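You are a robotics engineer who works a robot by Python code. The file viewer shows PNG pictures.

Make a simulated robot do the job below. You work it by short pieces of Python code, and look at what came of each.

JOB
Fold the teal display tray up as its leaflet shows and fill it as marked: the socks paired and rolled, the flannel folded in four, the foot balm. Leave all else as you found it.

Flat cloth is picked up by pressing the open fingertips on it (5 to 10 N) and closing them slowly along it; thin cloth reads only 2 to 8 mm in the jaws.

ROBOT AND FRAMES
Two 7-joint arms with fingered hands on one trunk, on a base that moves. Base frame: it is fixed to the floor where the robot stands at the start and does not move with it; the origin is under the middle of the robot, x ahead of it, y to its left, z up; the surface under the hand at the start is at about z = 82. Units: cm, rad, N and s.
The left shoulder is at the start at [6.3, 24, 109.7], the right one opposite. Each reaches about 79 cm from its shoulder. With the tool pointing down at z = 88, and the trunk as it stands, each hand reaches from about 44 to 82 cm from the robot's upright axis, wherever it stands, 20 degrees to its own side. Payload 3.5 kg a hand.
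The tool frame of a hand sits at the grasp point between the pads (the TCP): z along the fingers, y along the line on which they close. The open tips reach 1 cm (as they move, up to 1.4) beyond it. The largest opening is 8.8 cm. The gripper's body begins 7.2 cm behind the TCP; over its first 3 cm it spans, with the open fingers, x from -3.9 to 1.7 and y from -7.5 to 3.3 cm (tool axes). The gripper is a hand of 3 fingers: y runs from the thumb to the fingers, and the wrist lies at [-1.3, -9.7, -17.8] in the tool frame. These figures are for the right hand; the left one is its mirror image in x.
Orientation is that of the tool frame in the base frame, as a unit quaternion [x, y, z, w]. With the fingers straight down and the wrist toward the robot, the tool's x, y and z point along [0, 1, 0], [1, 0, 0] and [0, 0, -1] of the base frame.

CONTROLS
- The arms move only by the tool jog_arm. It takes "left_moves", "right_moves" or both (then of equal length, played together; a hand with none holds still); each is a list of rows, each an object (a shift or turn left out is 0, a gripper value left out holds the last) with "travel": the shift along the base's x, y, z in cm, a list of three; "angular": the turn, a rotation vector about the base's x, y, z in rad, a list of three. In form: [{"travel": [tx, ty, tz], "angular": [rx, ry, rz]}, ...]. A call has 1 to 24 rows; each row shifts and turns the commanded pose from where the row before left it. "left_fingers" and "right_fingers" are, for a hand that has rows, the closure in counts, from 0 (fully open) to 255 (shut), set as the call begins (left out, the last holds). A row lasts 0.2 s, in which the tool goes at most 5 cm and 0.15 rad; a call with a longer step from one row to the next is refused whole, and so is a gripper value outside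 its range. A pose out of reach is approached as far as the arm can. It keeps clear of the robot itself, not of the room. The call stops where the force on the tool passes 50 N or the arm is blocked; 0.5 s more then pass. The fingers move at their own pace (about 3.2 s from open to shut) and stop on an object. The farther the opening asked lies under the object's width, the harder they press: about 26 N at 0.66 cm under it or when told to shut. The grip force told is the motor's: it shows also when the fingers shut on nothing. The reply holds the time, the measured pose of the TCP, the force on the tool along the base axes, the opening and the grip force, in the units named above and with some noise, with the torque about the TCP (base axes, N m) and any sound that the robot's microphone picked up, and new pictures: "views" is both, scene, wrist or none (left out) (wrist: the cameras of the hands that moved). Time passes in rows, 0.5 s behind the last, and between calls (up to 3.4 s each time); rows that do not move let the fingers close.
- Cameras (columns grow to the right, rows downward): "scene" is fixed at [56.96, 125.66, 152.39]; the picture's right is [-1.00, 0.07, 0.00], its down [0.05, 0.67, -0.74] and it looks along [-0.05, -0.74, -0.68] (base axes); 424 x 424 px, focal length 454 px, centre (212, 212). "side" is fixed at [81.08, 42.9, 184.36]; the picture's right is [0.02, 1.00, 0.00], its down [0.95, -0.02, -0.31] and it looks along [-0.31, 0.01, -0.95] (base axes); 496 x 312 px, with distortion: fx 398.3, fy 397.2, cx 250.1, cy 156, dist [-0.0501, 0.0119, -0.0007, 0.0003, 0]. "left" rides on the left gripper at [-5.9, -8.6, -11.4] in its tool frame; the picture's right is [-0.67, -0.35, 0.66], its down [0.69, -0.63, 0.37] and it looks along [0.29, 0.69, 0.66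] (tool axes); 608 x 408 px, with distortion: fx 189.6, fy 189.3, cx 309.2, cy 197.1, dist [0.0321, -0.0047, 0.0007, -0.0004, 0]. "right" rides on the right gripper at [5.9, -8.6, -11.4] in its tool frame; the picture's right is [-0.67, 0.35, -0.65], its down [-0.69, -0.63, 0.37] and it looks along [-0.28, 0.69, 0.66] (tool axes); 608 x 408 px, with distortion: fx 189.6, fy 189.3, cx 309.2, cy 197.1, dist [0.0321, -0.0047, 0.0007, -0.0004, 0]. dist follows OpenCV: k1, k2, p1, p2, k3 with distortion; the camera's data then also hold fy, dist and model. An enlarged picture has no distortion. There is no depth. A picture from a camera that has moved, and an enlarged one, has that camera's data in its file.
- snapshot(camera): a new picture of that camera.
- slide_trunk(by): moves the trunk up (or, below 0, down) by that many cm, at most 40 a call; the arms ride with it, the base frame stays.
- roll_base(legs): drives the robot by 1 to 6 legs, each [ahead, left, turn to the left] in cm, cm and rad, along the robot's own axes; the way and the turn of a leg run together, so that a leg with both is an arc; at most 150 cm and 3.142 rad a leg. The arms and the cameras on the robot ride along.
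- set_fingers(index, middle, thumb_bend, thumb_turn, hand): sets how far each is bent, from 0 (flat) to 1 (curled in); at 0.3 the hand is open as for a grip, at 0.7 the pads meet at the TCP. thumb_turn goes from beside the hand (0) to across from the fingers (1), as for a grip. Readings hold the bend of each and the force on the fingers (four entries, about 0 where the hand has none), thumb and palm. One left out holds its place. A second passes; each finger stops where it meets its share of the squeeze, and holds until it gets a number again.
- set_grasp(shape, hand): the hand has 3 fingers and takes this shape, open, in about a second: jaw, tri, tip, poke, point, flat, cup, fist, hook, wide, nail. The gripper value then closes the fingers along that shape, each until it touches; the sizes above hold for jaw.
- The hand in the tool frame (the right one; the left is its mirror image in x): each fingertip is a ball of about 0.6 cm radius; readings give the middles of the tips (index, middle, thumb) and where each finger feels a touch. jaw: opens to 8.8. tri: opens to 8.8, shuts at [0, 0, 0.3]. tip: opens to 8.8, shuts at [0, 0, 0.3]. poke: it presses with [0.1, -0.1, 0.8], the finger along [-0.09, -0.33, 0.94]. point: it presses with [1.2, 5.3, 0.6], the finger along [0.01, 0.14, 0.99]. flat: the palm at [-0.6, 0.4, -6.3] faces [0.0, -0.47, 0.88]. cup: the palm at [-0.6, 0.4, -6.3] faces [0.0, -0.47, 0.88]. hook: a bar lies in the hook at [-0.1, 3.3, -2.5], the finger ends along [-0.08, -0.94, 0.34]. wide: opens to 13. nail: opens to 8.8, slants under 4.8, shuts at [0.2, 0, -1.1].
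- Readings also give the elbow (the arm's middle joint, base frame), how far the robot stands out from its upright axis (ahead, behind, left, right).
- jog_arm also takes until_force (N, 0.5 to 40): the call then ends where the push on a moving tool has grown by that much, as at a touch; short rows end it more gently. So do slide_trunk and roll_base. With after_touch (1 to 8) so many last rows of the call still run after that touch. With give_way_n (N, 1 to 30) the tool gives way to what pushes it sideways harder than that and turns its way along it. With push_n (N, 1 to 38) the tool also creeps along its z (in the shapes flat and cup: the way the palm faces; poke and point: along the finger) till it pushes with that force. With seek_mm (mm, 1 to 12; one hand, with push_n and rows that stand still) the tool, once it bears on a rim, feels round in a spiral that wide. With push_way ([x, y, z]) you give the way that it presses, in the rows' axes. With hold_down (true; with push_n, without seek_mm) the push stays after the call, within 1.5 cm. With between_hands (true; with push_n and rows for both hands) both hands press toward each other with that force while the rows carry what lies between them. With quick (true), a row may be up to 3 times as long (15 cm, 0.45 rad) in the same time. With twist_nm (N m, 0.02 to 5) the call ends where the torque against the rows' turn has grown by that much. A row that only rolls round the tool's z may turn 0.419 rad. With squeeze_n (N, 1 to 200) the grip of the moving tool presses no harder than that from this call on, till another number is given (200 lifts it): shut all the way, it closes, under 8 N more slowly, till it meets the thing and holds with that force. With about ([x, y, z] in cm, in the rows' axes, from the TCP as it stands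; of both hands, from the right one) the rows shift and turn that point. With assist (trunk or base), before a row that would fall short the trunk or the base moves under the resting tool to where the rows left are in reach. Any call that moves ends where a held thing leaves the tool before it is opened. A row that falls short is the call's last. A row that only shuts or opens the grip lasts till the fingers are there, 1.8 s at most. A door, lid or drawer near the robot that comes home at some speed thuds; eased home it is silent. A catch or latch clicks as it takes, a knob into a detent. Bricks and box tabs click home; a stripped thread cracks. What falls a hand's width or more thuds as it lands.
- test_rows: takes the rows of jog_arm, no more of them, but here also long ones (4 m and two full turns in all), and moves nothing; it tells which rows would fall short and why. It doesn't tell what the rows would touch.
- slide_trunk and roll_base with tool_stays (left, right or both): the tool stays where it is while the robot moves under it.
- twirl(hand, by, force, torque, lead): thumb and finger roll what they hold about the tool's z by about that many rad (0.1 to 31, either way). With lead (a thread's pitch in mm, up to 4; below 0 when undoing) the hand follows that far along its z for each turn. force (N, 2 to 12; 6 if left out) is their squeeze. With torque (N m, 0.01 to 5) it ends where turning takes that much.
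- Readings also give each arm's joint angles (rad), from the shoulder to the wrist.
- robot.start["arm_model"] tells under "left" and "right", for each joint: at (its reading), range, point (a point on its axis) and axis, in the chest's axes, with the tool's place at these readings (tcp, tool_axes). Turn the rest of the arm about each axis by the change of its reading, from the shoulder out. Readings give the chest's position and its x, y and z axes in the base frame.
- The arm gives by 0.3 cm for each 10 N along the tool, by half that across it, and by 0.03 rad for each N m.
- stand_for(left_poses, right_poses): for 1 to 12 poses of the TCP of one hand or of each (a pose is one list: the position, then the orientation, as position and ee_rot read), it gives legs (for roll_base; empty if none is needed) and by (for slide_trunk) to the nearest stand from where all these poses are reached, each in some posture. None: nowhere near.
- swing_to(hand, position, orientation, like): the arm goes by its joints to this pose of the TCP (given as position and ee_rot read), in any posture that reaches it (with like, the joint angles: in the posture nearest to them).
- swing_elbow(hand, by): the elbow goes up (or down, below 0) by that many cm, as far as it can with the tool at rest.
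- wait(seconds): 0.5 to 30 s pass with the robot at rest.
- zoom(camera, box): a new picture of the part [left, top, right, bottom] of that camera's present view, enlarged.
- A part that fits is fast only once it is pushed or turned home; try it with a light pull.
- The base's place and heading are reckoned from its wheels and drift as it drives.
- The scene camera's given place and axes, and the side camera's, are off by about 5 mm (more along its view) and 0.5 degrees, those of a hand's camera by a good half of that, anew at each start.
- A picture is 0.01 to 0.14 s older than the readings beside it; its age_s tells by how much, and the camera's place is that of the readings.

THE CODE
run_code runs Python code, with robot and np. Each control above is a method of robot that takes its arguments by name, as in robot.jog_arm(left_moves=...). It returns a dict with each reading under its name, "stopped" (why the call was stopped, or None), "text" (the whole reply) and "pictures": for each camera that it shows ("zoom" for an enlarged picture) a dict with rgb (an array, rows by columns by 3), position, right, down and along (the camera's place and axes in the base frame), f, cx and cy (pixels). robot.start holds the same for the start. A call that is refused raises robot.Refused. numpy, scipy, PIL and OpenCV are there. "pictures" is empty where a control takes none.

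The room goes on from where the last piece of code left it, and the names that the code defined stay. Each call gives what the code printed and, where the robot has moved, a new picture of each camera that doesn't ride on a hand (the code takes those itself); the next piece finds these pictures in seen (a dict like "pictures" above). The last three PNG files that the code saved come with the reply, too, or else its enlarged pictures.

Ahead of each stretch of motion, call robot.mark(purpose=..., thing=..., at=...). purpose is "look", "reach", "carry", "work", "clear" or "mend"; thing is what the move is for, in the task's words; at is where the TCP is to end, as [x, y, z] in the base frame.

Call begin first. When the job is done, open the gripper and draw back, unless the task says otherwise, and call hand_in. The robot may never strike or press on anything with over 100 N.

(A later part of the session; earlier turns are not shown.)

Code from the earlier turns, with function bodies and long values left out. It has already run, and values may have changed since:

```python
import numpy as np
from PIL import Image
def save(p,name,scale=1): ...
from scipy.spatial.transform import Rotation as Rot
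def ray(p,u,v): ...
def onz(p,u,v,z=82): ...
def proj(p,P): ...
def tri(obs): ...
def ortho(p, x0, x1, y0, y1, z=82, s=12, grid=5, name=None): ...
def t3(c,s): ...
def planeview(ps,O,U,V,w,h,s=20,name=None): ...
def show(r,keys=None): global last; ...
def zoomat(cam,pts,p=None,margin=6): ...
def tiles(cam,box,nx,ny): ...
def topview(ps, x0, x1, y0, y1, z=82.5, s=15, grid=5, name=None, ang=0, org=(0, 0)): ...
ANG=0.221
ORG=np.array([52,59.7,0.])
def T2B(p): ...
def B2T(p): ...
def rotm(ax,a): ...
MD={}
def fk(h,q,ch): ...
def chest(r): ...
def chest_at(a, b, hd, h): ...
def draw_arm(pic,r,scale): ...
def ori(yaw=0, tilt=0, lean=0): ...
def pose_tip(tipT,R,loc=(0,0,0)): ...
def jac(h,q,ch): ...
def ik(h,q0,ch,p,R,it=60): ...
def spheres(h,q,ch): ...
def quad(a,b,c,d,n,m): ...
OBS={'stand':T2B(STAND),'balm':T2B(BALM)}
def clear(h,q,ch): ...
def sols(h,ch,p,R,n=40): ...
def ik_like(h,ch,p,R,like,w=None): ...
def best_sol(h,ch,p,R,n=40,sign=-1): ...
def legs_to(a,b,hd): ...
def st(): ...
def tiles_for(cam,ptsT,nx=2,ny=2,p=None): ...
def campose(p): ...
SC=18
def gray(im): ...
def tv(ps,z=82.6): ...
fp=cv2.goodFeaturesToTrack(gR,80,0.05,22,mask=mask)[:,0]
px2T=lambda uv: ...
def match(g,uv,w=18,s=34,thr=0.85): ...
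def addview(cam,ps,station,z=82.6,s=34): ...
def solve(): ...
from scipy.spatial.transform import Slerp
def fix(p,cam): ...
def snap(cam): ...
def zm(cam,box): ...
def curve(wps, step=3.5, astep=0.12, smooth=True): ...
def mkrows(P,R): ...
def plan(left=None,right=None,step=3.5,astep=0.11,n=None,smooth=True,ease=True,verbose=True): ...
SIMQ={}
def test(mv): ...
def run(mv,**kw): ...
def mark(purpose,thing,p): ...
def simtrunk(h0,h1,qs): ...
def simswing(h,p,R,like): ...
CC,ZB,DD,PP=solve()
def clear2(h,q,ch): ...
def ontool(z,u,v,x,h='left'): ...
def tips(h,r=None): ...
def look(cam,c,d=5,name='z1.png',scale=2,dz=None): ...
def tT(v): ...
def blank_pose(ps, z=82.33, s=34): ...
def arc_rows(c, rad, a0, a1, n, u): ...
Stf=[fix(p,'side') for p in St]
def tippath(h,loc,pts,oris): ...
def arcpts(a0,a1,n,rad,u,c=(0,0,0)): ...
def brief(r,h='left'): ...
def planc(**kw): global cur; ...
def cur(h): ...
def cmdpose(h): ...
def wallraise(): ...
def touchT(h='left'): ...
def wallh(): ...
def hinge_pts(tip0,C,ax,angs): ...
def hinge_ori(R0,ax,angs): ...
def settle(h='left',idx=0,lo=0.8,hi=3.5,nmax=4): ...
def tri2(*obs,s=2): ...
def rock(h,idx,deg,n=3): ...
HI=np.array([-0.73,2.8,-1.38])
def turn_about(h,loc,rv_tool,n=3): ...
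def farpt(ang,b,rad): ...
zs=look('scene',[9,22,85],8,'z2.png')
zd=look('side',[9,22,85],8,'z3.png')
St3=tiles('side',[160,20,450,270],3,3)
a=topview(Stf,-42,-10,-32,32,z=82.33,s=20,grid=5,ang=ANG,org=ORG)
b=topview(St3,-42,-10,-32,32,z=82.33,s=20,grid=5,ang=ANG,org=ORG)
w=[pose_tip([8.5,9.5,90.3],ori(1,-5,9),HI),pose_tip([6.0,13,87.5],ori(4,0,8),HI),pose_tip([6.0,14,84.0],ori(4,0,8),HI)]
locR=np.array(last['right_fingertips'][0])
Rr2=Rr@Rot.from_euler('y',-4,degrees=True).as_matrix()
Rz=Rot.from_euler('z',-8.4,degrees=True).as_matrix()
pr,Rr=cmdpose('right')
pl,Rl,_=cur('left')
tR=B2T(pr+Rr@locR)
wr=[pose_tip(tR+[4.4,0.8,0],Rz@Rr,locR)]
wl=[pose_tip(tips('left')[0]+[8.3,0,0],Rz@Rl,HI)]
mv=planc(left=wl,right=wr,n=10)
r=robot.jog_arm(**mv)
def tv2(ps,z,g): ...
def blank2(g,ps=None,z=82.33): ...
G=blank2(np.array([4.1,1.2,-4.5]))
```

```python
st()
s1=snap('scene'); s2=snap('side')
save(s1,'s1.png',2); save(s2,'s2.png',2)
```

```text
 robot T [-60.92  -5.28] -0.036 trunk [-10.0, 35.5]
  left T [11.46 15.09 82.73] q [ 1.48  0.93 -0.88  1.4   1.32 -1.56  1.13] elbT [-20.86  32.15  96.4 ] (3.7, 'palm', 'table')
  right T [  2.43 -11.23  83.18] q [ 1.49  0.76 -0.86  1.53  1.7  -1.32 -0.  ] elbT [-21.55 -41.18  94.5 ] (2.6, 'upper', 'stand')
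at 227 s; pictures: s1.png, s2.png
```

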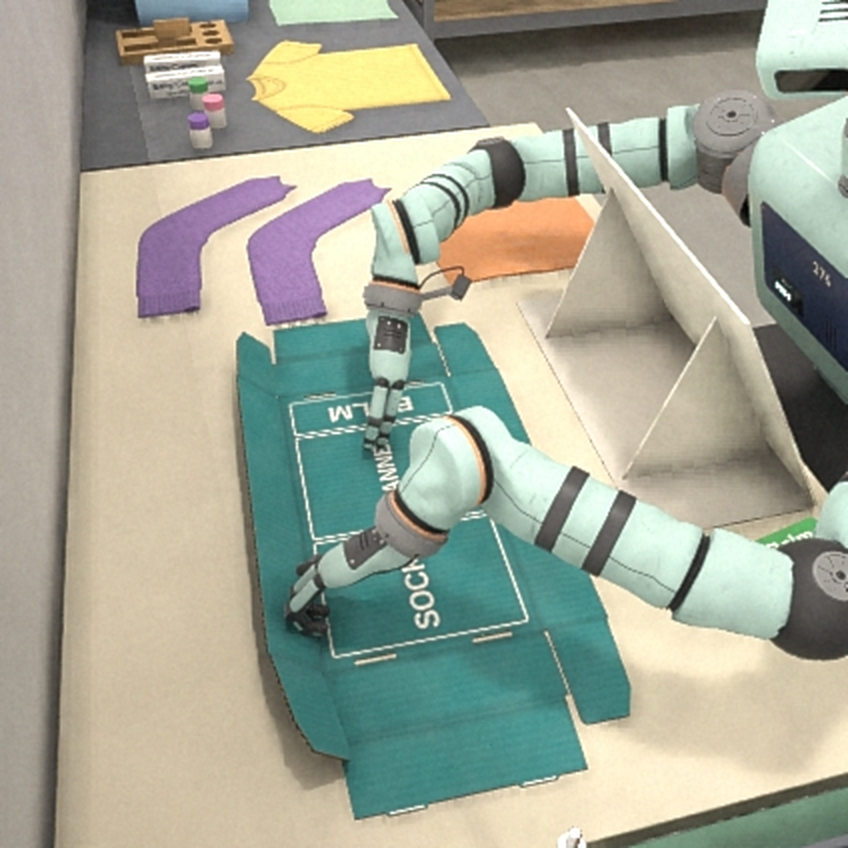

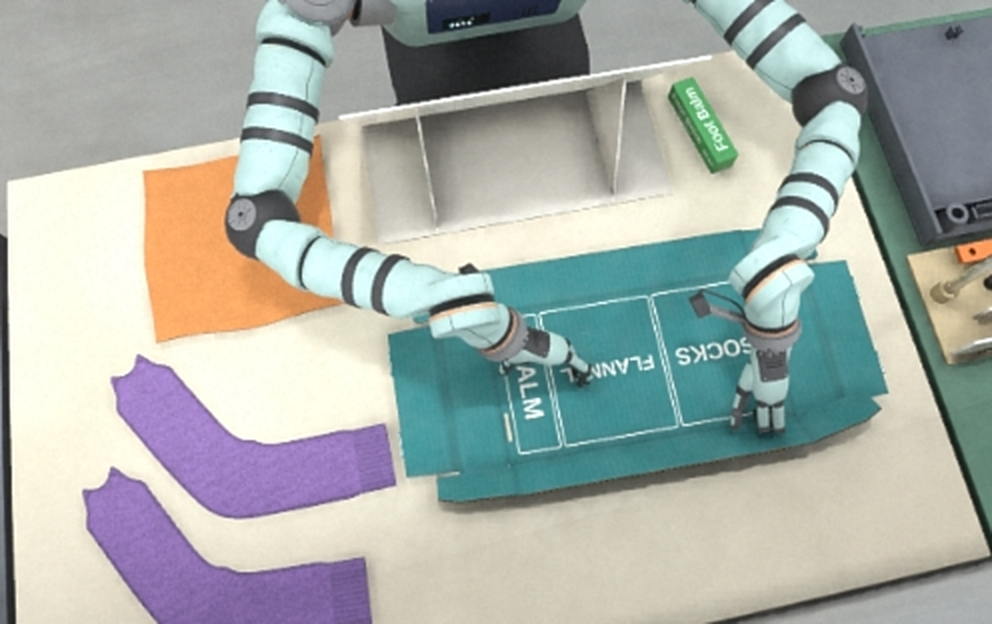

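```python
print(OBS.keys())
G=blank2(G)
def L2T(p,g=None):
    g=G if g is None else g
    p=np.array(p,float);th=np.radians(g[2]);M=np.array([[np.cos(th),-np.sin(th)],[np.sin(th),np.cos(th)]])
    o=p.copy();o[...,:2]=p[...,:2]@M.T+g[:2];return o
def T2L(p,g=None):
    g=G if g is None else g
    p=np.array(p,float);th=np.radians(g[2]);M=np.array([[np.cos(th),-np.sin(th)],[np.sin(th),np.cos(th)]])
    o=p.copy();o[...,:2]=(p[...,:2]-g[:2])@M;return o
print(T2L(tips('left')),T2L(tips('right')))
print(last['left_fingertips'],last['right_fingertips'],[ (k,last[k]) for k in last if 'bend' in k])
z=look('scene',[12,14,90],9,'z1.png')
```

```text
dict_keys(['stand', 'balm'])
blank [ 3.91  0.91 -4.06] 34 0.03
[[ 9.23 13.8  84.06]
 [ 9.61 15.44 83.79]
 [10.59 10.2  85.65]] [[  0.03  -7.94  82.71]
 [  1.5   -7.56  83.2 ]
 [ -1.84 -17.15  82.95]]
[[-0.69, 2.71, -1.42], [0.9, 3.09, -0.93], [-4.04, 4.09, -3.48]] [[0.5, 4.29, 0.45], [-0.91, 5.02, 0.28], [0.04, -5.09, 0.13]] [('left_bend', [0.6, 0.53, 0.75, 0.13]), ('right_bend', [0.36, 0.3, 0.34, 0.97])]
at 231 s; pictures: z1.png
```

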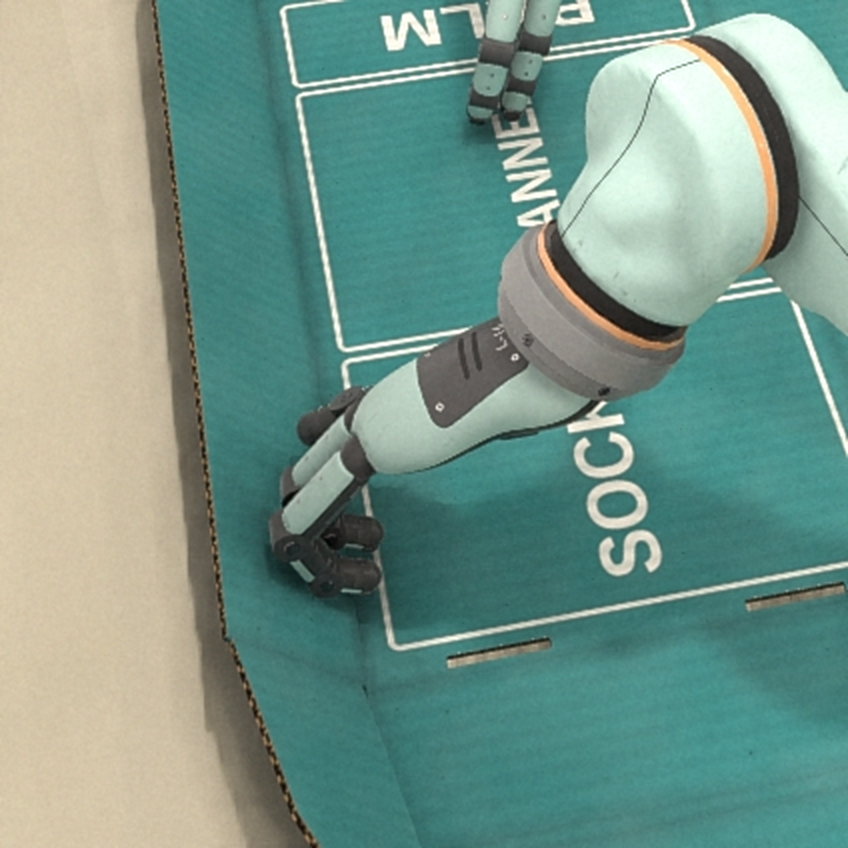

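```python
def simpath(h,poses,q=None,ch=None,sub=3,pr=True):
    q=cur(h)[2] if q is None else q; ch=chest(last) if ch is None else ch
    lo,hi=MD[h]['rng'].T;out=[]
    p0,R0=fk(h,q,ch)[:2]
    for (p,R) in poses:
        sl=Slerp([0,1],Rot.from_matrix([R0,R]));n=max(sub,int(np.linalg.norm(p-p0)/3))
        for t in np.linspace(0,1,n+1)[1:]:
            q,e=ik(h,q,ch,p0+(p-p0)*t,sl(t).as_matrix())
        c=clear(h,q,ch);out.append((c,round(float(np.minimum(q-lo,hi-q).min()),2),round(float(e),2)));p0,R0=p,R
    if pr: print(out,q)
    return q
TH=np.array([0,-0.7,0.3])
for o in [(-15,12,-15),(-20,5,-15),(-25,10,-20),(-10,5,-20),(-30,10,-10)]:
    R=ori(*o);P=[]
    for (b,ang) in [(14,-1),(14,12),(12,45),(9,90),(8,125),(8,158)]:
        if ang<0: t=[-17.8,b,83.2]
        else:
            th=np.radians(ang);t=[-10-5.2*np.cos(th)-0.75*np.sin(th),b,max(82.9,82.2+5.2*np.sin(th)-0.75*np.cos(th))]
        P.append(pose_tip(L2T(t),R,TH))
    print(o);simpath('left',[pose_tip([0,15,90],R,TH)]+P)
RI=np.array([-0.9,5.0,0.3])
for o in [(75,0,-13),(70,0,-20),(60,0,-13)]:
    R=ori(*o)
    print(o);simpath('right',[pose_tip(L2T([10.3+1.9,-6,88]),R,RI),pose_tip(L2T([10.3+4.2,-6,84.8]),R,RI)])
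```

```text
(-15, 12, -15)
[((10.4, 'upper', 'balm'), 0.56, 0.01), ((2.7, 'palm', 'balm'), 0.09, 0.0), ((4.3, 'palm', 'table'), 0.17, 0.0), ((5.7, 'stalk', 'stand'), 0.18, 0.0), ((5.8, 'fore', 'stand'), 0.28, 0.0), ((7.7, 'fore', 'stand'), 0.39, 0.0), ((6.2, 'palm', 'table'), 0.48, 0.0)] [ 1.11  1.2  -0.62  2.03  1.31 -1.18  1.23]
(-20, 5, -15)
[((10.0, 'upper', 'balm'), 0.68, 0.0), ((3.8, 'palm', 'balm'), 0.18, 0.01), ((4.1, 'palm', 'table'), 0.27, 0.0), ((6.5, 'cam', 'stand'), 0.28, 0.0), ((7.3, 'fore', 'stand'), 0.39, 0.0), ((8.1, 'palm', 'table'), 0.51, 0.0), ((6.0, 'palm', 'table'), 0.6, 0.0)] [ 1.19  1.17 -0.63  1.92  1.55 -1.26  1.07]
(-25, 10, -20)
[((9.5, 'upper', 'table'), 0.72, 0.01), ((3.5, 'palm', 'balm'), 0.23, 0.0), ((4.1, 'palm', 'table'), 0.32, 0.0), ((6.5, 'palm', 'table'), 0.32, 0.0), ((8.2, 'cam', 'stand'), 0.41, 0.0), ((7.7, 'upper', 'table'), 0.53, 0.0), ((6.0, 'palm', 'table'), 0.62, 0.0)] [ 1.09  1.19 -0.57  1.89  1.62 -1.07  0.83]
(-10, 5, -20)
[((10.2, 'upper', 'balm'), 0.63, 0.0), ((3.3, 'palm', 'balm'), 0.14, 0.02), ((3.9, 'palm', 'table'), 0.23, 0.0), ((6.3, 'palm', 'table'), 0.23, 0.0), ((6.6, 'fore', 'stand'), 0.34, 0.0), ((7.9, 'palm', 'table'), 0.46, 0.0), ((5.8, 'palm', 'table'), 0.55, 0.0)] [ 1.15  1.19 -0.63  1.97  1.45 -1.26  1.32]
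(-30, 10, -10)
[((10.0, 'upper', 'balm'), 0.67, 0.01), ((3.6, 'palm', 'balm'), 0.18, 0.02), ((4.4, 'palm', 'table'), 0.26, 0.0), ((6.3, 'cam', 'stand'), 0.27, 0.0), ((7.6, 'fore', 'stand'), 0.37, 0.0), ((8.3, 'palm', 'table'), 0.49, 0.0), ((6.3, 'palm', 'table'), 0.58, 0.0)] [ 1.15  1.18 -0.61  1.93  1.54 -1.16  0.83]
(75, 0, -13)
[((-4.7, 'upper', 'stand'), 0.51, 0.01), ((-3.9, 'upper', 'stand'), 0.04, 1.36)] [ 1.93  0.23 -0.78  0.07  1.97 -1.36 -0.91]
(70, 0, -20)
[((-2.4, 'upper', 'stand'), 0.88, 0.02), ((-4.2, 'upper', 'stand'), 0.64, 0.0)] [ 1.74  0.42 -0.81  0.67  1.69 -1.24 -0.53]
(60, 0, -13)
[((-2.7, 'upper', 'stand'), 0.86, 0.02), ((-4.5, 'upper', 'stand'), 0.62, 0.0)] [ 1.77  0.4  -0.85  0.66  1.68 -1.27 -0.28]
at 231 s; pictures: none, as the robot has not moved
```

```python
for b in (-12,-16):
  for o in [(60,0,-13),(40,5,-10),(20,10,-5),(60,10,-25)]:
    R=ori(*o)
    print(b,o);simpath('right',[pose_tip(L2T([10.3+1.9,b,88]),R,RI),pose_tip(L2T([10.3+4.2,b,84.8]),R,RI)])
print('near wall with right thumb')
for o in [(25,10,20),(35,10,15),(15,8,25)]:
    R=ori(*o);P=[]
    for (b,ang) in [(-12,-1),(-12,12),(-10,45),(-8,90),(-7,125),(-7,158)]:
        if ang<0: t=[-17.8,b,83.2]
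        else:
            th=np.radians(ang);t=[-10-5.2*np.cos(th)-0.75*np.sin(th),b,max(82.9,82.2+5.2*np.sin(th)-0.75*np.cos(th))]
        P.append(pose_tip(L2T(t),R,TH))
    print(o);simpath('right',[pose_tip([-3,-13,88],R,TH)]+P)
```

```text
-12 (60, 0, -13)
[((0.3, 'upper', 'stand'), 0.99, 0.01), ((-1.3, 'upper', 'stand'), 0.79, 0.0)] [ 1.68  0.56 -0.83  0.82  1.73 -1.31 -0.28]
-12 (40, 5, -10)
[((1.4, 'upper', 'stand'), 1.11, 0.0), ((0.4, 'upper', 'stand'), 1.04, 0.0)] [ 1.62  0.64 -0.89  1.12  1.44 -1.22  0.33]
-12 (20, 10, -5)
[((1.2, 'upper', 'stand'), 1.09, 0.0), ((0.4, 'upper', 'stand'), 1.03, 0.0)] [ 1.6   0.63 -0.94  1.27  1.16 -1.27  0.94]
-12 (60, 10, -25)
[((2.4, 'upper', 'stand'), 1.15, 0.0), ((1.4, 'upper', 'stand'), 1.08, 0.0)] [ 1.49  0.68 -0.79  1.2   1.38 -1.02 -0.19]
-16 (60, 0, -13)
[((1.9, 'upper', 'stand'), 1.03, 0.0), ((0.6, 'upper', 'stand'), 0.85, 0.0)] [ 1.64  0.65 -0.8   0.88  1.77 -1.34 -0.31]
-16 (40, 5, -10)
[((2.9, 'upper', 'stand'), 1.19, 0.0), ((1.9, 'upper', 'stand'), 1.13, 0.0)] [ 1.57  0.73 -0.86  1.18  1.48 -1.22  0.28]
-16 (20, 10, -5)
[((2.8, 'upper', 'stand'), 1.04, 0.02), ((1.9, 'upper', 'stand'), 1.13, 0.0)] [ 1.55  0.73 -0.91  1.34  1.2  -1.26  0.89]
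-16 (60, 10, -25)
[((3.8, 'upper', 'stand'), 1.13, 0.0), ((2.8, 'upper', 'stand'), 1.16, 0.0)] [ 1.44  0.75 -0.75  1.24  1.45 -1.03 -0.26]
near wall with right thumb
(25, 10, 20)
[((6.3, 'upper', 'stand'), 0.61, 0.0), ((-0.9, 'fore', 'stand'), 0.17, 0.0), ((1.4, 'fore', 'stand'), 0.26, 0.01), ((2.9, 'fore', 'stand'), 0.32, 0.0), ((4.3, 'upper', 'stand'), 0.48, 0.0), ((3.4, 'upper', 'stand'), 0.62, 0.02), ((3.0, 'upper', 'stand'), 0.71, 0.0)] [ 1.42  0.77 -0.87  1.8   1.31 -1.19  1.23]
(35, 10, 15)
[((6.1, 'upper', 'stand'), 0.66, 0.0), ((0.4, 'fore', 'stand'), 0.21, 0.0), ((2.7, 'fore', 'stand'), 0.3, 0.01), ((4.1, 'fore', 'stand'), 0.36, 0.0), ((4.2, 'upper', 'stand'), 0.53, 0.0), ((3.3, 'upper', 'stand'), 0.67, 0.0), ((2.8, 'upper', 'stand'), 0.77, 0.0)] [ 1.45  0.77 -0.87  1.74  1.43 -1.18  0.97]
(15, 8, 25)
[((6.4, 'upper', 'stand'), 0.56, 0.0), ((-1.9, 'fore', 'stand'), 0.13, 0.0), ((0.4, 'fore', 'stand'), 0.23, 0.01), ((1.9, 'fore', 'stand'), 0.28, 0.0), ((4.3, 'upper', 'stand'), 0.44, 0.0), ((3.4, 'upper', 'stand'), 0.58, 0.02), ((3.1, 'upper', 'stand'), 0.67, 0.0)] [ 1.41  0.77 -0.87  1.84  1.24 -1.25  1.48]
at 231 s; pictures: none, as the robot has not moved
```

```python
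RR=ori(68,5,-27); RL=ori(-22,8,-17)
RM=np.array([-0.9,5.0,0.3])
simpath('right',[pose_tip(L2T([10.3+1.2,-13,88.6]),RR,RM),pose_tip(L2T([10.3+4.2,-13,84.8]),RR,RM)])
pl,Rl,_=cur('left');pr_,Rr_=cmdpose('right')
wl=[(pl+tT([-2.5,0,2.2]),Rl),pose_tip(L2T([-19,14,88.5]),RL,TH)]
wr=[(cur('right')[0]+np.array([0,0,2.2]),Rr_),pose_tip(L2T([10.3+0.8,-13,88.8]),RR,RM)]
mv=planc(left=wl,right=wr)
test(mv)
```

```text
[((2.5, 'upper', 'stand'), 1.16, 0.0), ((1.2, 'upper', 'stand'), 1.06, 0.0)] [ 1.52  0.67 -0.76  1.1   1.55 -1.11 -0.46]
 sim left 8 rows; worst (3.2, 'cam', 'stand', 8) margin 0.15 err 0.02 q [ 0.64  1.99 -0.32  2.36  1.77 -0.54  0.83] elb [-42.87  45.23 111.62]
 sim right 8 rows; worst (2.5, 'upper', 'stand', 1) margin 0.97 err 0.01 q [ 1.53  0.77 -0.77  1.32  1.57 -1.2  -0.25] elb [-21.53 -41.54  96.2 ]
 test: every row is in reach
left fingertips at the last pose, as now bent (base frame): [[37.7, 71.8, 90.8], [38.4, 73.1, 89.9
at 233 s; pictures: scene, side
```

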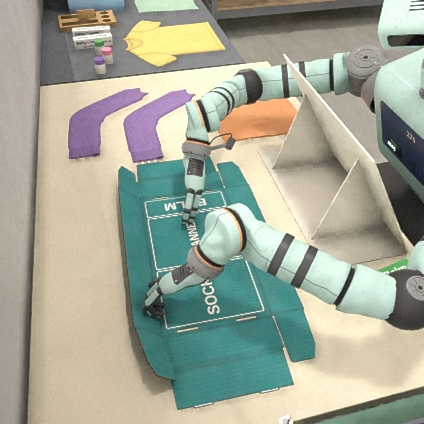

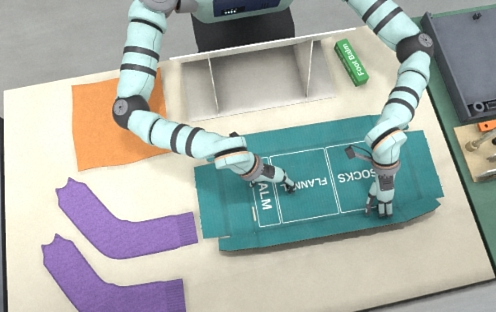

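```python
wl=[(pl+tT([-2.5,0,2.2]),Rl),pose_tip(L2T([-17,15,87.8]),RL,TH)]
mv=planc(left=wl,right=wr,n=10)
mark('reach','near long wall of the tray',wl[-1][0])
r=run(mv)
r=robot.set_fingers(index=0.05,middle=0.05,thumb_bend=0.8,thumb_turn=1,hand='left');show(r)
print(last['left_fingertips'],T2L(tips('left')),T2L(tips('right')))
z=look('scene',L2T([-13,14,90]),9,'z1.png');z=look('scene',L2T([11,-15,87]),8,'z2.png')
```

```text
sim left 10 rows; worst (4.8, 'palm', 'table', 1) margin 0.24 err 0.02 q [ 0.66  1.86 -0.31  2.28  1.79 -0.66  0.8 ] elb [-41.5   46.22 108.01]
 sim right 10 rows; worst (2.5, 'upper', 'stand', 1) margin 0.96 err 0.02 q [ 1.53  0.77 -0.77  1.32  1.57 -1.2  -0.25] elb [-21.53 -41.54  96.21]
t 235.9 stopped None
  left [37.16, 73.74, 88.28] [0.76, 0.629, -0.069, 0.148] F [0.4, 0.0, -2.7] w 4.0 gf 0.0 elb [1.4, 95.8, 108.5]
  right [66.89, 45.24, 87.58] [0.092, 0.968, 0.0, 0.233] F [-1.5, 1.2, -2.5] w 8.32 gf 0.1 elb [40.3, 14.6, 96.5]
   left joints allow a turn about the tool's z of [0.0, -1.396]
   right joints allow a turn about the tool's z of [2.967, -1.047]
 robot T [-60.92  -5.28] -0.036 trunk [-10.0, 35.5]
  left T [-11.4   16.95  88.28] q [ 0.67  1.88 -0.32  2.29  1.79 -0.64  0.8 ] elbT [-41.46  46.31 108.5 ] (5.1, 'cam', 'stand')
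  right T [ 11.36 -17.37  87.58] q [ 1.54  0.78 -0.8   1.35  1.55 -1.23 -0.2 ] elbT [-21.3  -41.44  96.5 ] (2.6, 'upper', 'stand')
t 237.2 stopped None
  left [37.17, 73.75, 88.23] [0.76, 0.629, -0.069, 0.148] F [0.5, -0.1, -2.6] w 4.63 gf 0.1 elb [1.4, 95.8, 108.4]
  right [66.9, 45.26, 87.55] [0.092, 0.968, 0.0, 0.233] F [-1.4, 1.4, -2.6] w 8.32 gf 0.1 elb [40.3, 14.6, 96.5]
   left_mean force [0.4, -0.06, -2.71]
   right_mean force [-1.44, 1.4, -2.56]
[[-0.79, 5.16, -0.74], [0.83, 5.99, -0.42], [-5.4, 1.47, -2.59]] [[-11.83  12.86  89.87]
 [-10.5   13.95  89.21]
 [-16.92  10.47  92.46]] [[ 10.08 -12.83  87.38]
 [ 11.24 -13.25  87.93]
 [  7.11 -22.5   87.2 ]]
at 237 s; pictures: scene, side, z1.png, z2.png
```

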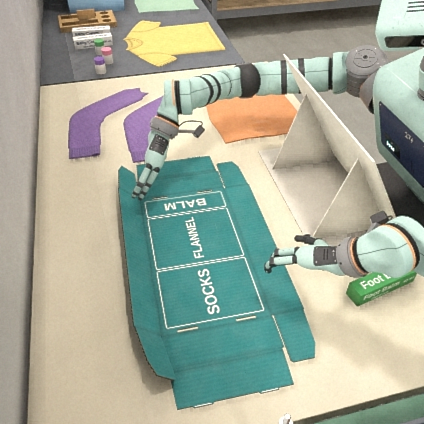

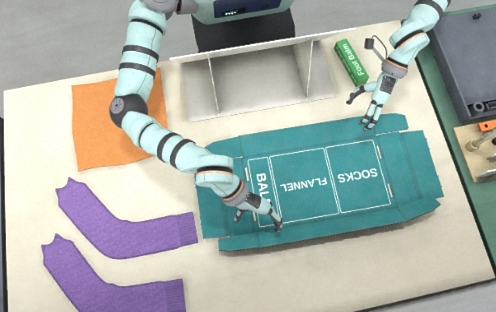

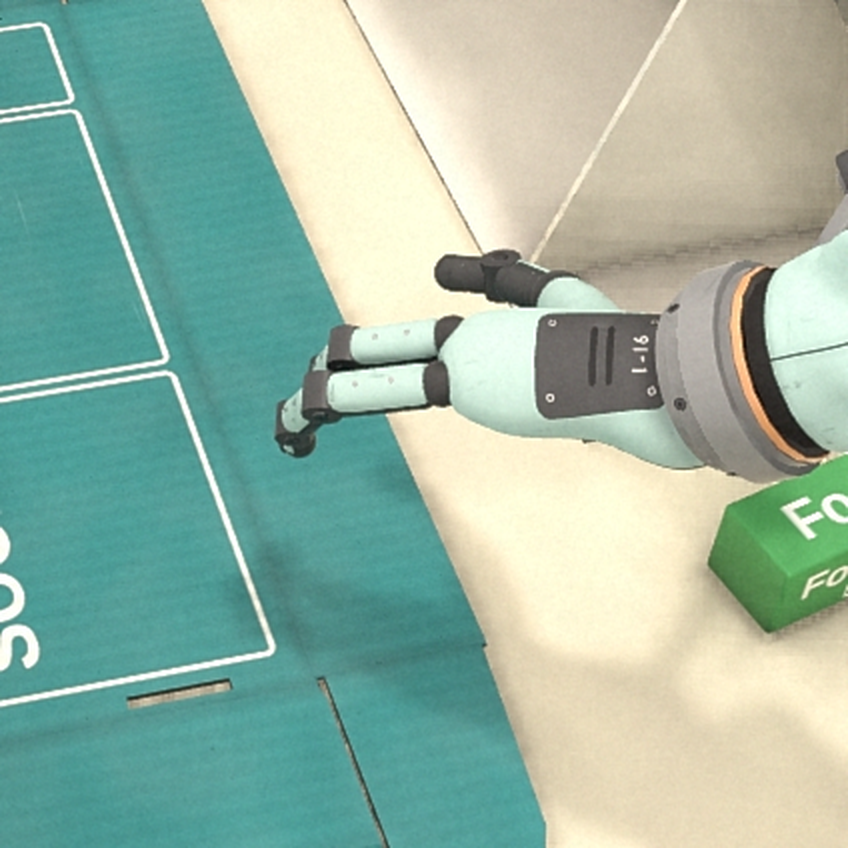

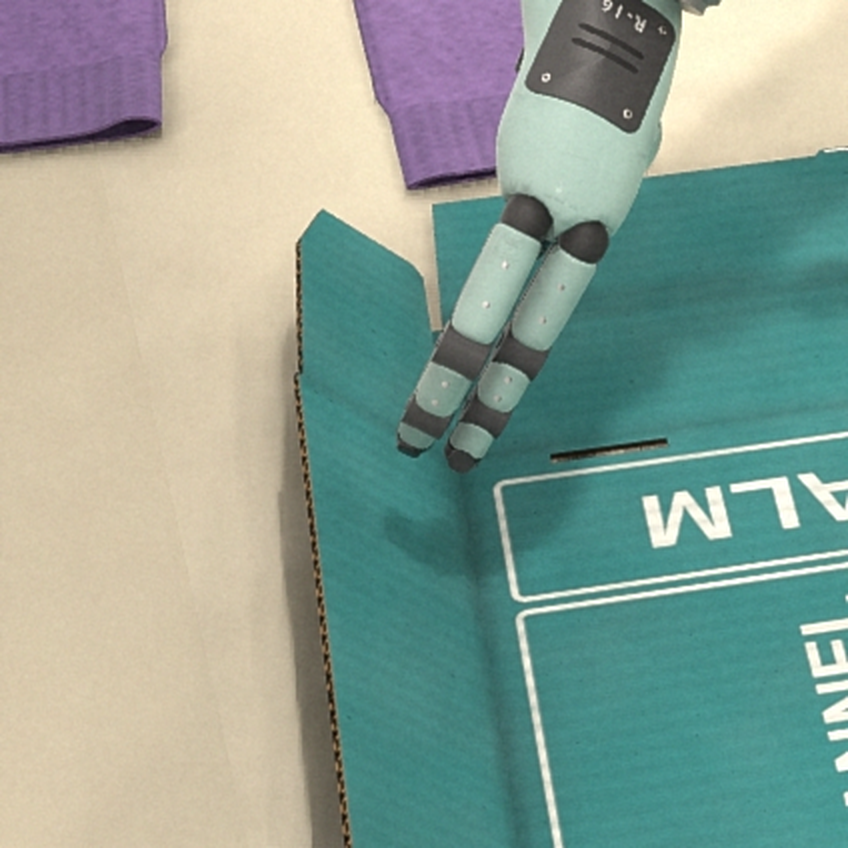

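```python
def wallpt(th,r=5.0,b=0,side=+1,off=0.75):
    # local point at r along a long wall folded by th deg; off>0: inside face side, <0 outside
    t=np.radians(th);c=10.3 if side>0 else -10.0
    return np.array([c+side*(r*np.cos(t)-off*np.sin(t)),b,82.2+r*np.sin(t)+off*np.cos(t)])
Rr_=cur('right')[1]
wr=[pose_tip(L2T(wallpt(th,5.0,-13.3)),Rr_,RM) for th in (62,50,38,27)]
mv=plan(right=wr,n=7)
mark('work','far long wall of the tray',wr[-1][0])
r=robot.jog_arm(**mv);brief(r,'right')
print(last['left_fingertips'],last['left_bend'],T2L(tips('left')),T2L(tips('right')))
z=look('scene',L2T([-13,14,88]),9,'z1.png');z=look('scene',L2T([11,-15,87]),8,'z2.png')
```

```text
sim right 7 rows; worst (1.1, 'upper', 'stand', 7) margin 1.09 err 0.02 q [ 1.55  0.69 -0.79  1.13  1.55 -1.16 -0.38] elb [-20.26 -38.99  95.48]
t 239.1 None tip [ 16.13 -12.88  84.71] [ 12.47 -22.31  84.51] F [-0.86  1.63 -0.4 ] ff [0.1, 1.2, 0.1, 0.0, 0.0, 0.0] touch [None, [-1.36, 5.26, 0.91], None] ft [0.44, 5.02, 0.21] otherF [ 0.27 -0.16 -2.5 ] []
[[-0.86, 7.61, -1.5], [0.89, 8.38, -1.08], [-5.19, 0.92, -1.86]] [0.06, 0.05, 0.91, 0.26] [[ -9.6   12.3   90.94]
 [ -8.27  13.49  90.14]
 [-17.36  10.61  91.62]] [[ 13.17 -12.88  84.71]
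 [ 14.4  -13.34  85.28]
 [ 10.18 -22.55  84.51]]
at 239 s; pictures: scene, side, z1.png, z2.png
```

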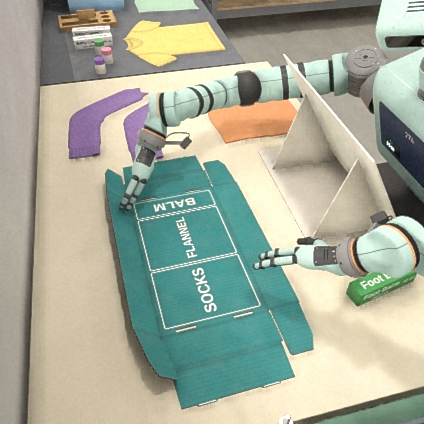

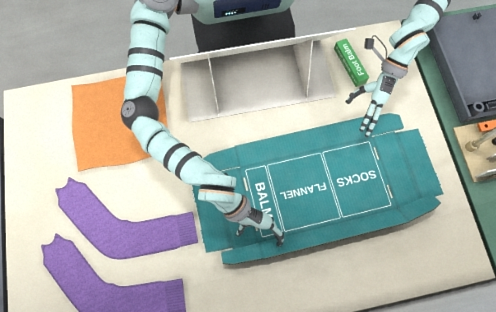

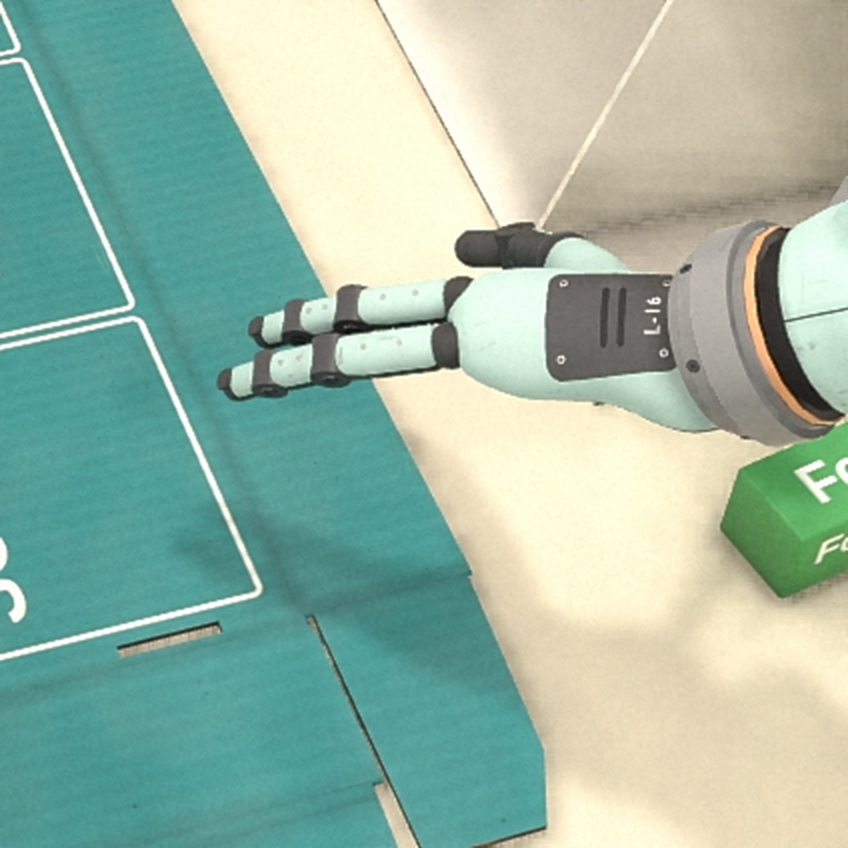

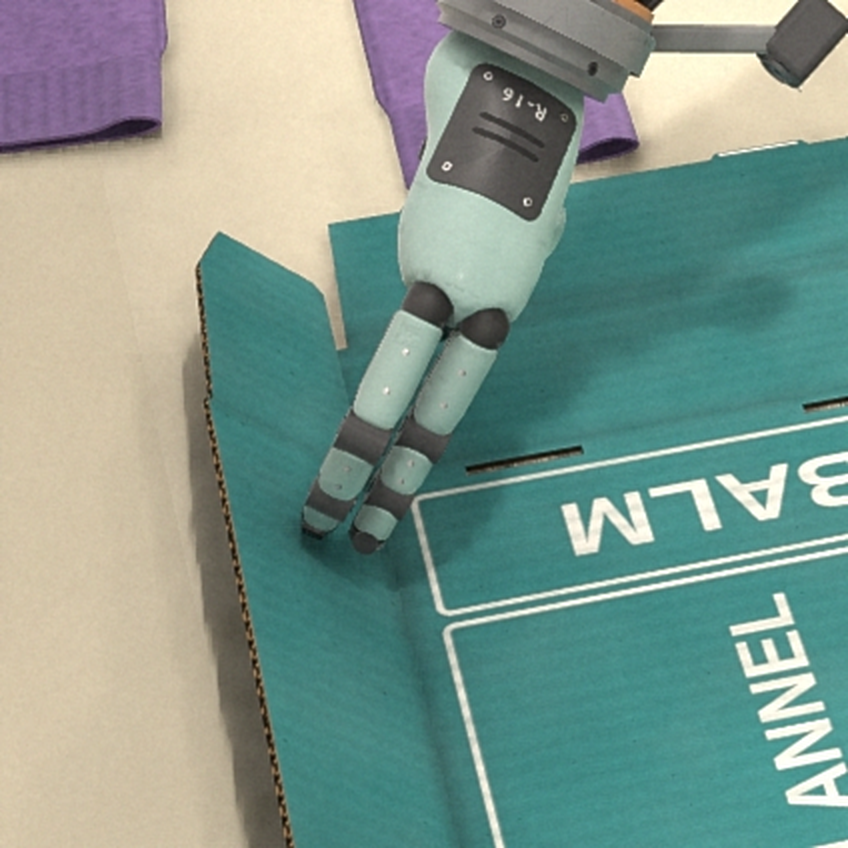

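```python
G0=G.copy();G=blank2(np.array([5.2,0.9,-6.5]))
print(T2L(tips('right')),[T2L(p) for i,p in touchT('right')])
r=robot.wait(seconds=0.5);brief(r,'left');print(last['left_fingertips'],last['left_bend'])
z=look('scene',L2T([0,24,84]),17,'z1.png',dz=2)
```

```text
blank [ 5.36  0.28 -0.27] 42 0.03
[[ 10.83 -13.1   84.71]
 [ 12.03 -13.64  85.28]
 [  7.22 -22.55  84.51]] [array([ 12.69, -13.63,  84.91])]
t 239.6 None tip [-4.8  13.85 90.99] [-12.65  12.67  91.81] F [ 0.68 -0.15 -2.6 ] ff [0.0, 0.1, 0.0, 0.0, 0.0, 0.0] touch None ft [-0.89, 7.6, -1.55] otherF [-0.5   1.44 -0.9 ] []
[[-0.89, 7.6, -1.55], [0.89, 8.38, -1.08], [-5.29, 0.96, -2.04]] [0.06, 0.05, 0.89, 0.23]
at 240 s; pictures: scene, side, z1.png
```

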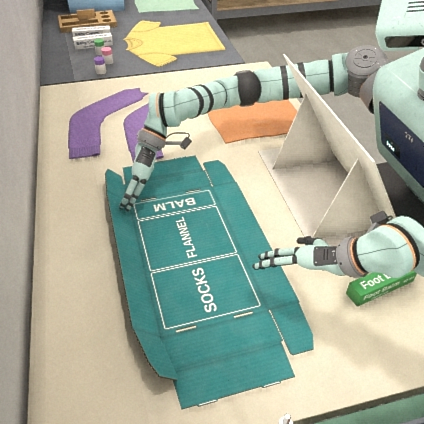

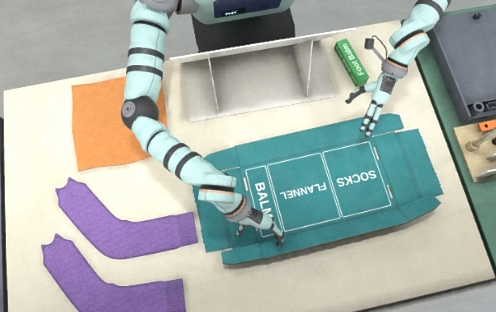

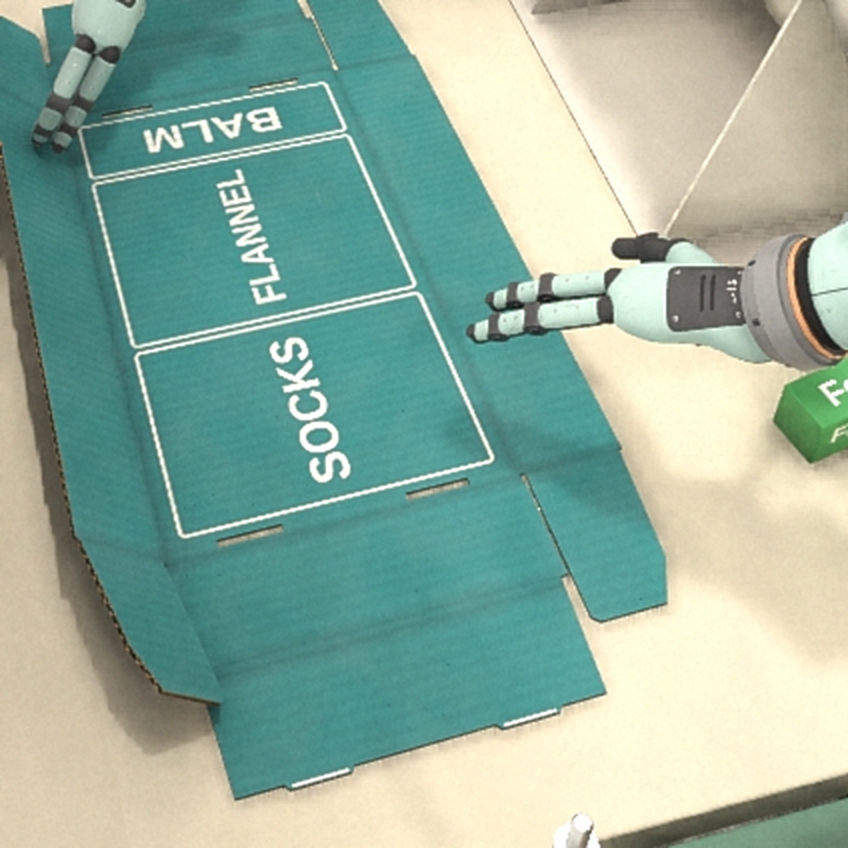

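```python
RF=np.array([-0.89,8.38,-1.08])
for o in [(55,0,-15),(50,0,-10),(60,0,-20)]:
  for b in (-10,-7):
    R=ori(*o);print(o,b);simpath('right',[pose_tip(L2T(wallpt(66,5.4,b)),R,RF),pose_tip(L2T(wallpt(25,5.3,b)),R,RF)])
mark('mend','far long wall of the tray',cur('right')[0])
r=robot.set_fingers(thumb_bend=0.8,thumb_turn=1,hand='left');brief(r,'left');print(last['left_fingertips'],last['left_bend'])
r=robot.set_fingers(index=0.05,middle=0.05,hand='right');brief(r,'right');print(last['left_fingertips'],last['left_bend'],last['right_fingertips'])
z=look('scene',L2T([-15,14,90]),8,'z1.png')
```

```text
(55, 0, -15) -10
[((0.9, 'upper', 'stand'), 1.09, 0.0), ((-0.7, 'upper', 'stand'), 0.88, 0.0)] [ 1.65  0.58 -0.83  0.91  1.6  -1.27 -0.15]
(55, 0, -15) -7
[((-0.2, 'upper', 'stand'), 1.02, 0.0), ((-2.0, 'upper', 'stand'), 0.83, 0.0)] [ 1.68  0.52 -0.85  0.87  1.57 -1.26 -0.12]
(50, 0, -10) -10
[((0.8, 'upper', 'stand'), 1.08, 0.0), ((-0.9, 'upper', 'stand'), 0.87, 0.0)] [ 1.66  0.58 -0.84  0.9   1.62 -1.3  -0.02]
(50, 0, -10) -7
[((-0.3, 'upper', 'stand'), 1.02, 0.0), ((-2.2, 'upper', 'stand'), 0.82, 0.0)] [ 1.69  0.51 -0.85  0.86  1.59 -1.29  0.01]
(60, 0, -20) -10
[((1.1, 'upper', 'stand'), 1.1, 0.0), ((-0.5, 'upper', 'stand'), 0.89, 0.0)] [ 1.63  0.59 -0.82  0.92  1.58 -1.23 -0.28]
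(60, 0, -20) -7
[((0.0, 'upper', 'stand'), 1.03, 0.0), ((-1.8, 'upper', 'stand'), 0.85, 0.0)] [ 1.67  0.53 -0.84  0.88  1.55 -1.22 -0.25]
t 240.9 None tip [-4.8  13.85 91.  ] [-12.33  13.07  91.58] F [ 0.49 -0.11 -2.7 ] ff [0.0, 0.1, 0.0, 0.0, 0.0, 0.1] touch None ft [-0.89, 7.6, -1.55] otherF [-0.59  1.47 -1.1 ] []
[[-0.89, 7.6, -1.55], [0.89, 8.38, -1.08], [-4.74, 1.07, -1.94]] [0.06, 0.05, 0.92, 0.31]
t 242.2 None tip [ 16.06 -10.26  85.85] [ 12.5  -22.31  84.46] F [-0.35  1.62 -1.4 ] ff [0.0, 0.1, 0.1, 0.0, 0.0, 0.1] touch None ft [0.92, 7.44, -1.27] otherF [ 0.61 -0.03 -2.6 ] []
[[-0.89, 7.6, -1.55], [0.89, 8.38, -1.08], [-5.34, 0.86, -1.9]] [0.06, 0.05, 0.84, 0.21] [[0.92, 7.44, -1.27], [-0.89, 8.3, -1.11], [0.04, -5.09, 0.13]]
at 242 s; pictures: scene, side, z1.png
```

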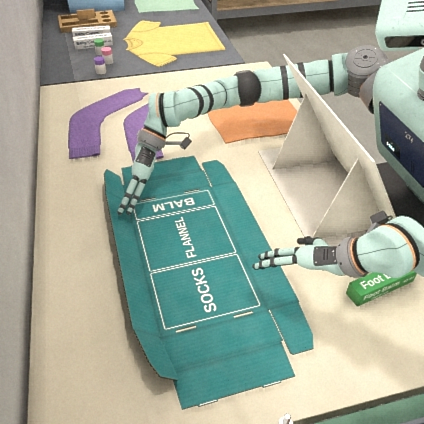

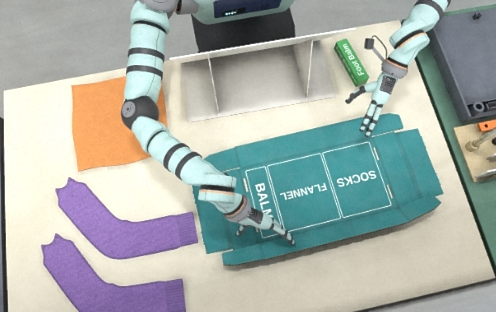

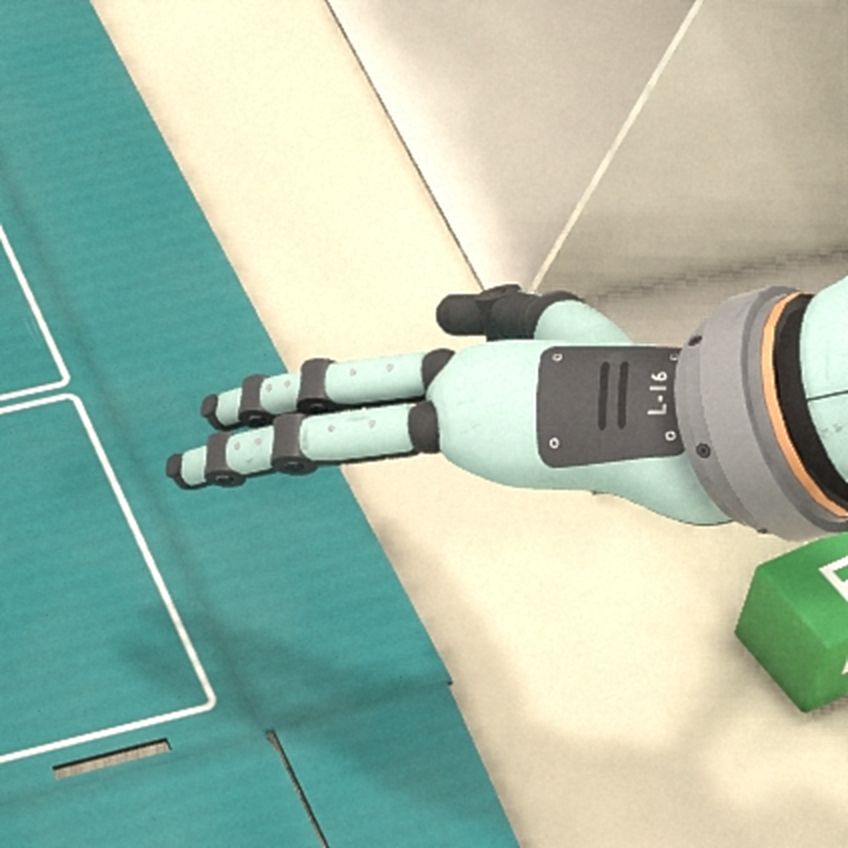

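```python
t0=tips('right')[1];print(t0,T2L(t0))
RTm=np.array(last['right_fingertips'])
for o in [(64,-2,-27),(60,-2,-22),(55,-3,-22),(55,0,-27)]:
    R=ori(*o);p,_=pose_tip(t0+[0.3,-0.8,-1.8],R,RTm[1]);print(o,T2L(B2T(p+RTm@R.T)).round(2).tolist());simpath('right',[(p,R)])
```

```text
[ 17.94 -10.15  86.56] [ 12.63 -10.37  86.56]
(64, -2, -27) [[11.03, -11.23, 84.11], [12.93, -11.17, 84.76], [6.86, -23.16, 83.7]]
[((0.9, 'upper', 'stand'), 1.08, 0.02)] [ 1.57  0.68 -0.84  1.13  1.5  -1.21 -0.29]
(60, -2, -22) [[10.98, -11.07, 84.26], [12.93, -11.17, 84.76], [5.92, -22.64, 83.73]]
[((0.7, 'upper', 'stand'), 1.06, 0.0)] [ 1.59  0.67 -0.84  1.1   1.54 -1.27 -0.18]
(55, -3, -22) [[11.0, -10.91, 84.27], [12.93, -11.17, 84.76], [4.94, -22.0, 83.96]]
[((0.7, 'upper', 'stand'), 1.07, 0.0)] [ 1.61  0.67 -0.88  1.15  1.48 -1.3  -0.01]
(55, 0, -27) [[11.05, -10.92, 84.08], [12.93, -11.17, 84.76], [5.08, -22.02, 83.23]]
[((1.3, 'upper', 'stand'), 1.1, 0.0)] [ 1.55  0.7  -0.88  1.26  1.33 -1.22  0.03]
at 242 s; pictures: none, as the robot has not moved
```

```python
mark('reach','near long wall of the tray',cur('left')[0])
r=robot.set_grasp(shape='nail',hand='left');brief(r,'left');print(last['left_fingertips'],last['left_bend'])
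TN=np.array([-0.12,-2.66,-1.2])
RL=ori(-20,10,-15)
wr=[pose_tip(t0+[0.3,-0.5,-1.9],ori(62,-2,-23),RTm[1])]
wl=[pose_tip(L2T([-18.2,14,87.5]),RL,TN)]
mv=plan(left=wl,right=wr,n=7)
mark('work','far long wall of the tray',wr[-1][0])
r=robot.jog_arm(**mv,left_fingers=135);brief(r,'right');print(last['left_fingertips'],last['left_bend'])
z=look('scene',L2T([0,20,84]),17,'z1.png',dz=2);z=look('scene',L2T([-15,14,88]),7,'z2.png')
```

```text
t 243.1 None tip [-6.92 14.89 88.77] [-15.95  18.28  87.53] F [ 0.37 -0.19 -2.6 ] ff [0.0, 0.0, 0.0, 0.1, 0.0, 0.0] touch None ft [-0.19, 4.95, 0.19] otherF [-0.38  1.52 -1.4 ] []
[[-0.19, 4.95, 0.19], [0.81, -0.36, -3.59], [-0.49, -4.77, 0.17]] [0.3, 0.9, 0.33, 0.93]
 sim left 7 rows; worst (4.2, 'cam', 'stand', 5) margin 0.16 err 0.02 q [ 0.84  1.6  -0.41  2.35  1.47 -0.96  1.19] elb [-37.07  46.23 101.45]
 sim right 7 rows; worst (0.6, 'upper', 'stand', 7) margin 1.05 err 0.01 q [ 1.59  0.66 -0.84  1.08  1.54 -1.25 -0.24] elb [-19.78 -37.89  96.14]
t 245.2 None tip [ 16.44 -10.63  84.25] [ 11.76 -22.3   83.52] F [-0.52  0.42 -0.9 ] ff [0.0, 0.8, 0.1, 0.0, 0.1, 0.1] touch [None, [-0.79, 8.85, -0.98], None] ft [0.88, 7.49, -1.36] otherF [-1.91 -0.29 -1.2 ] []
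[[-0.02, 2.64, -1.13], [0.71, -0.32, -3.92], [-0.16, -2.81, -1.1]] [0.59, 0.93, 0.38, 1.0]
at 246 s; pictures: scene, side, z1.png, z2.png
```

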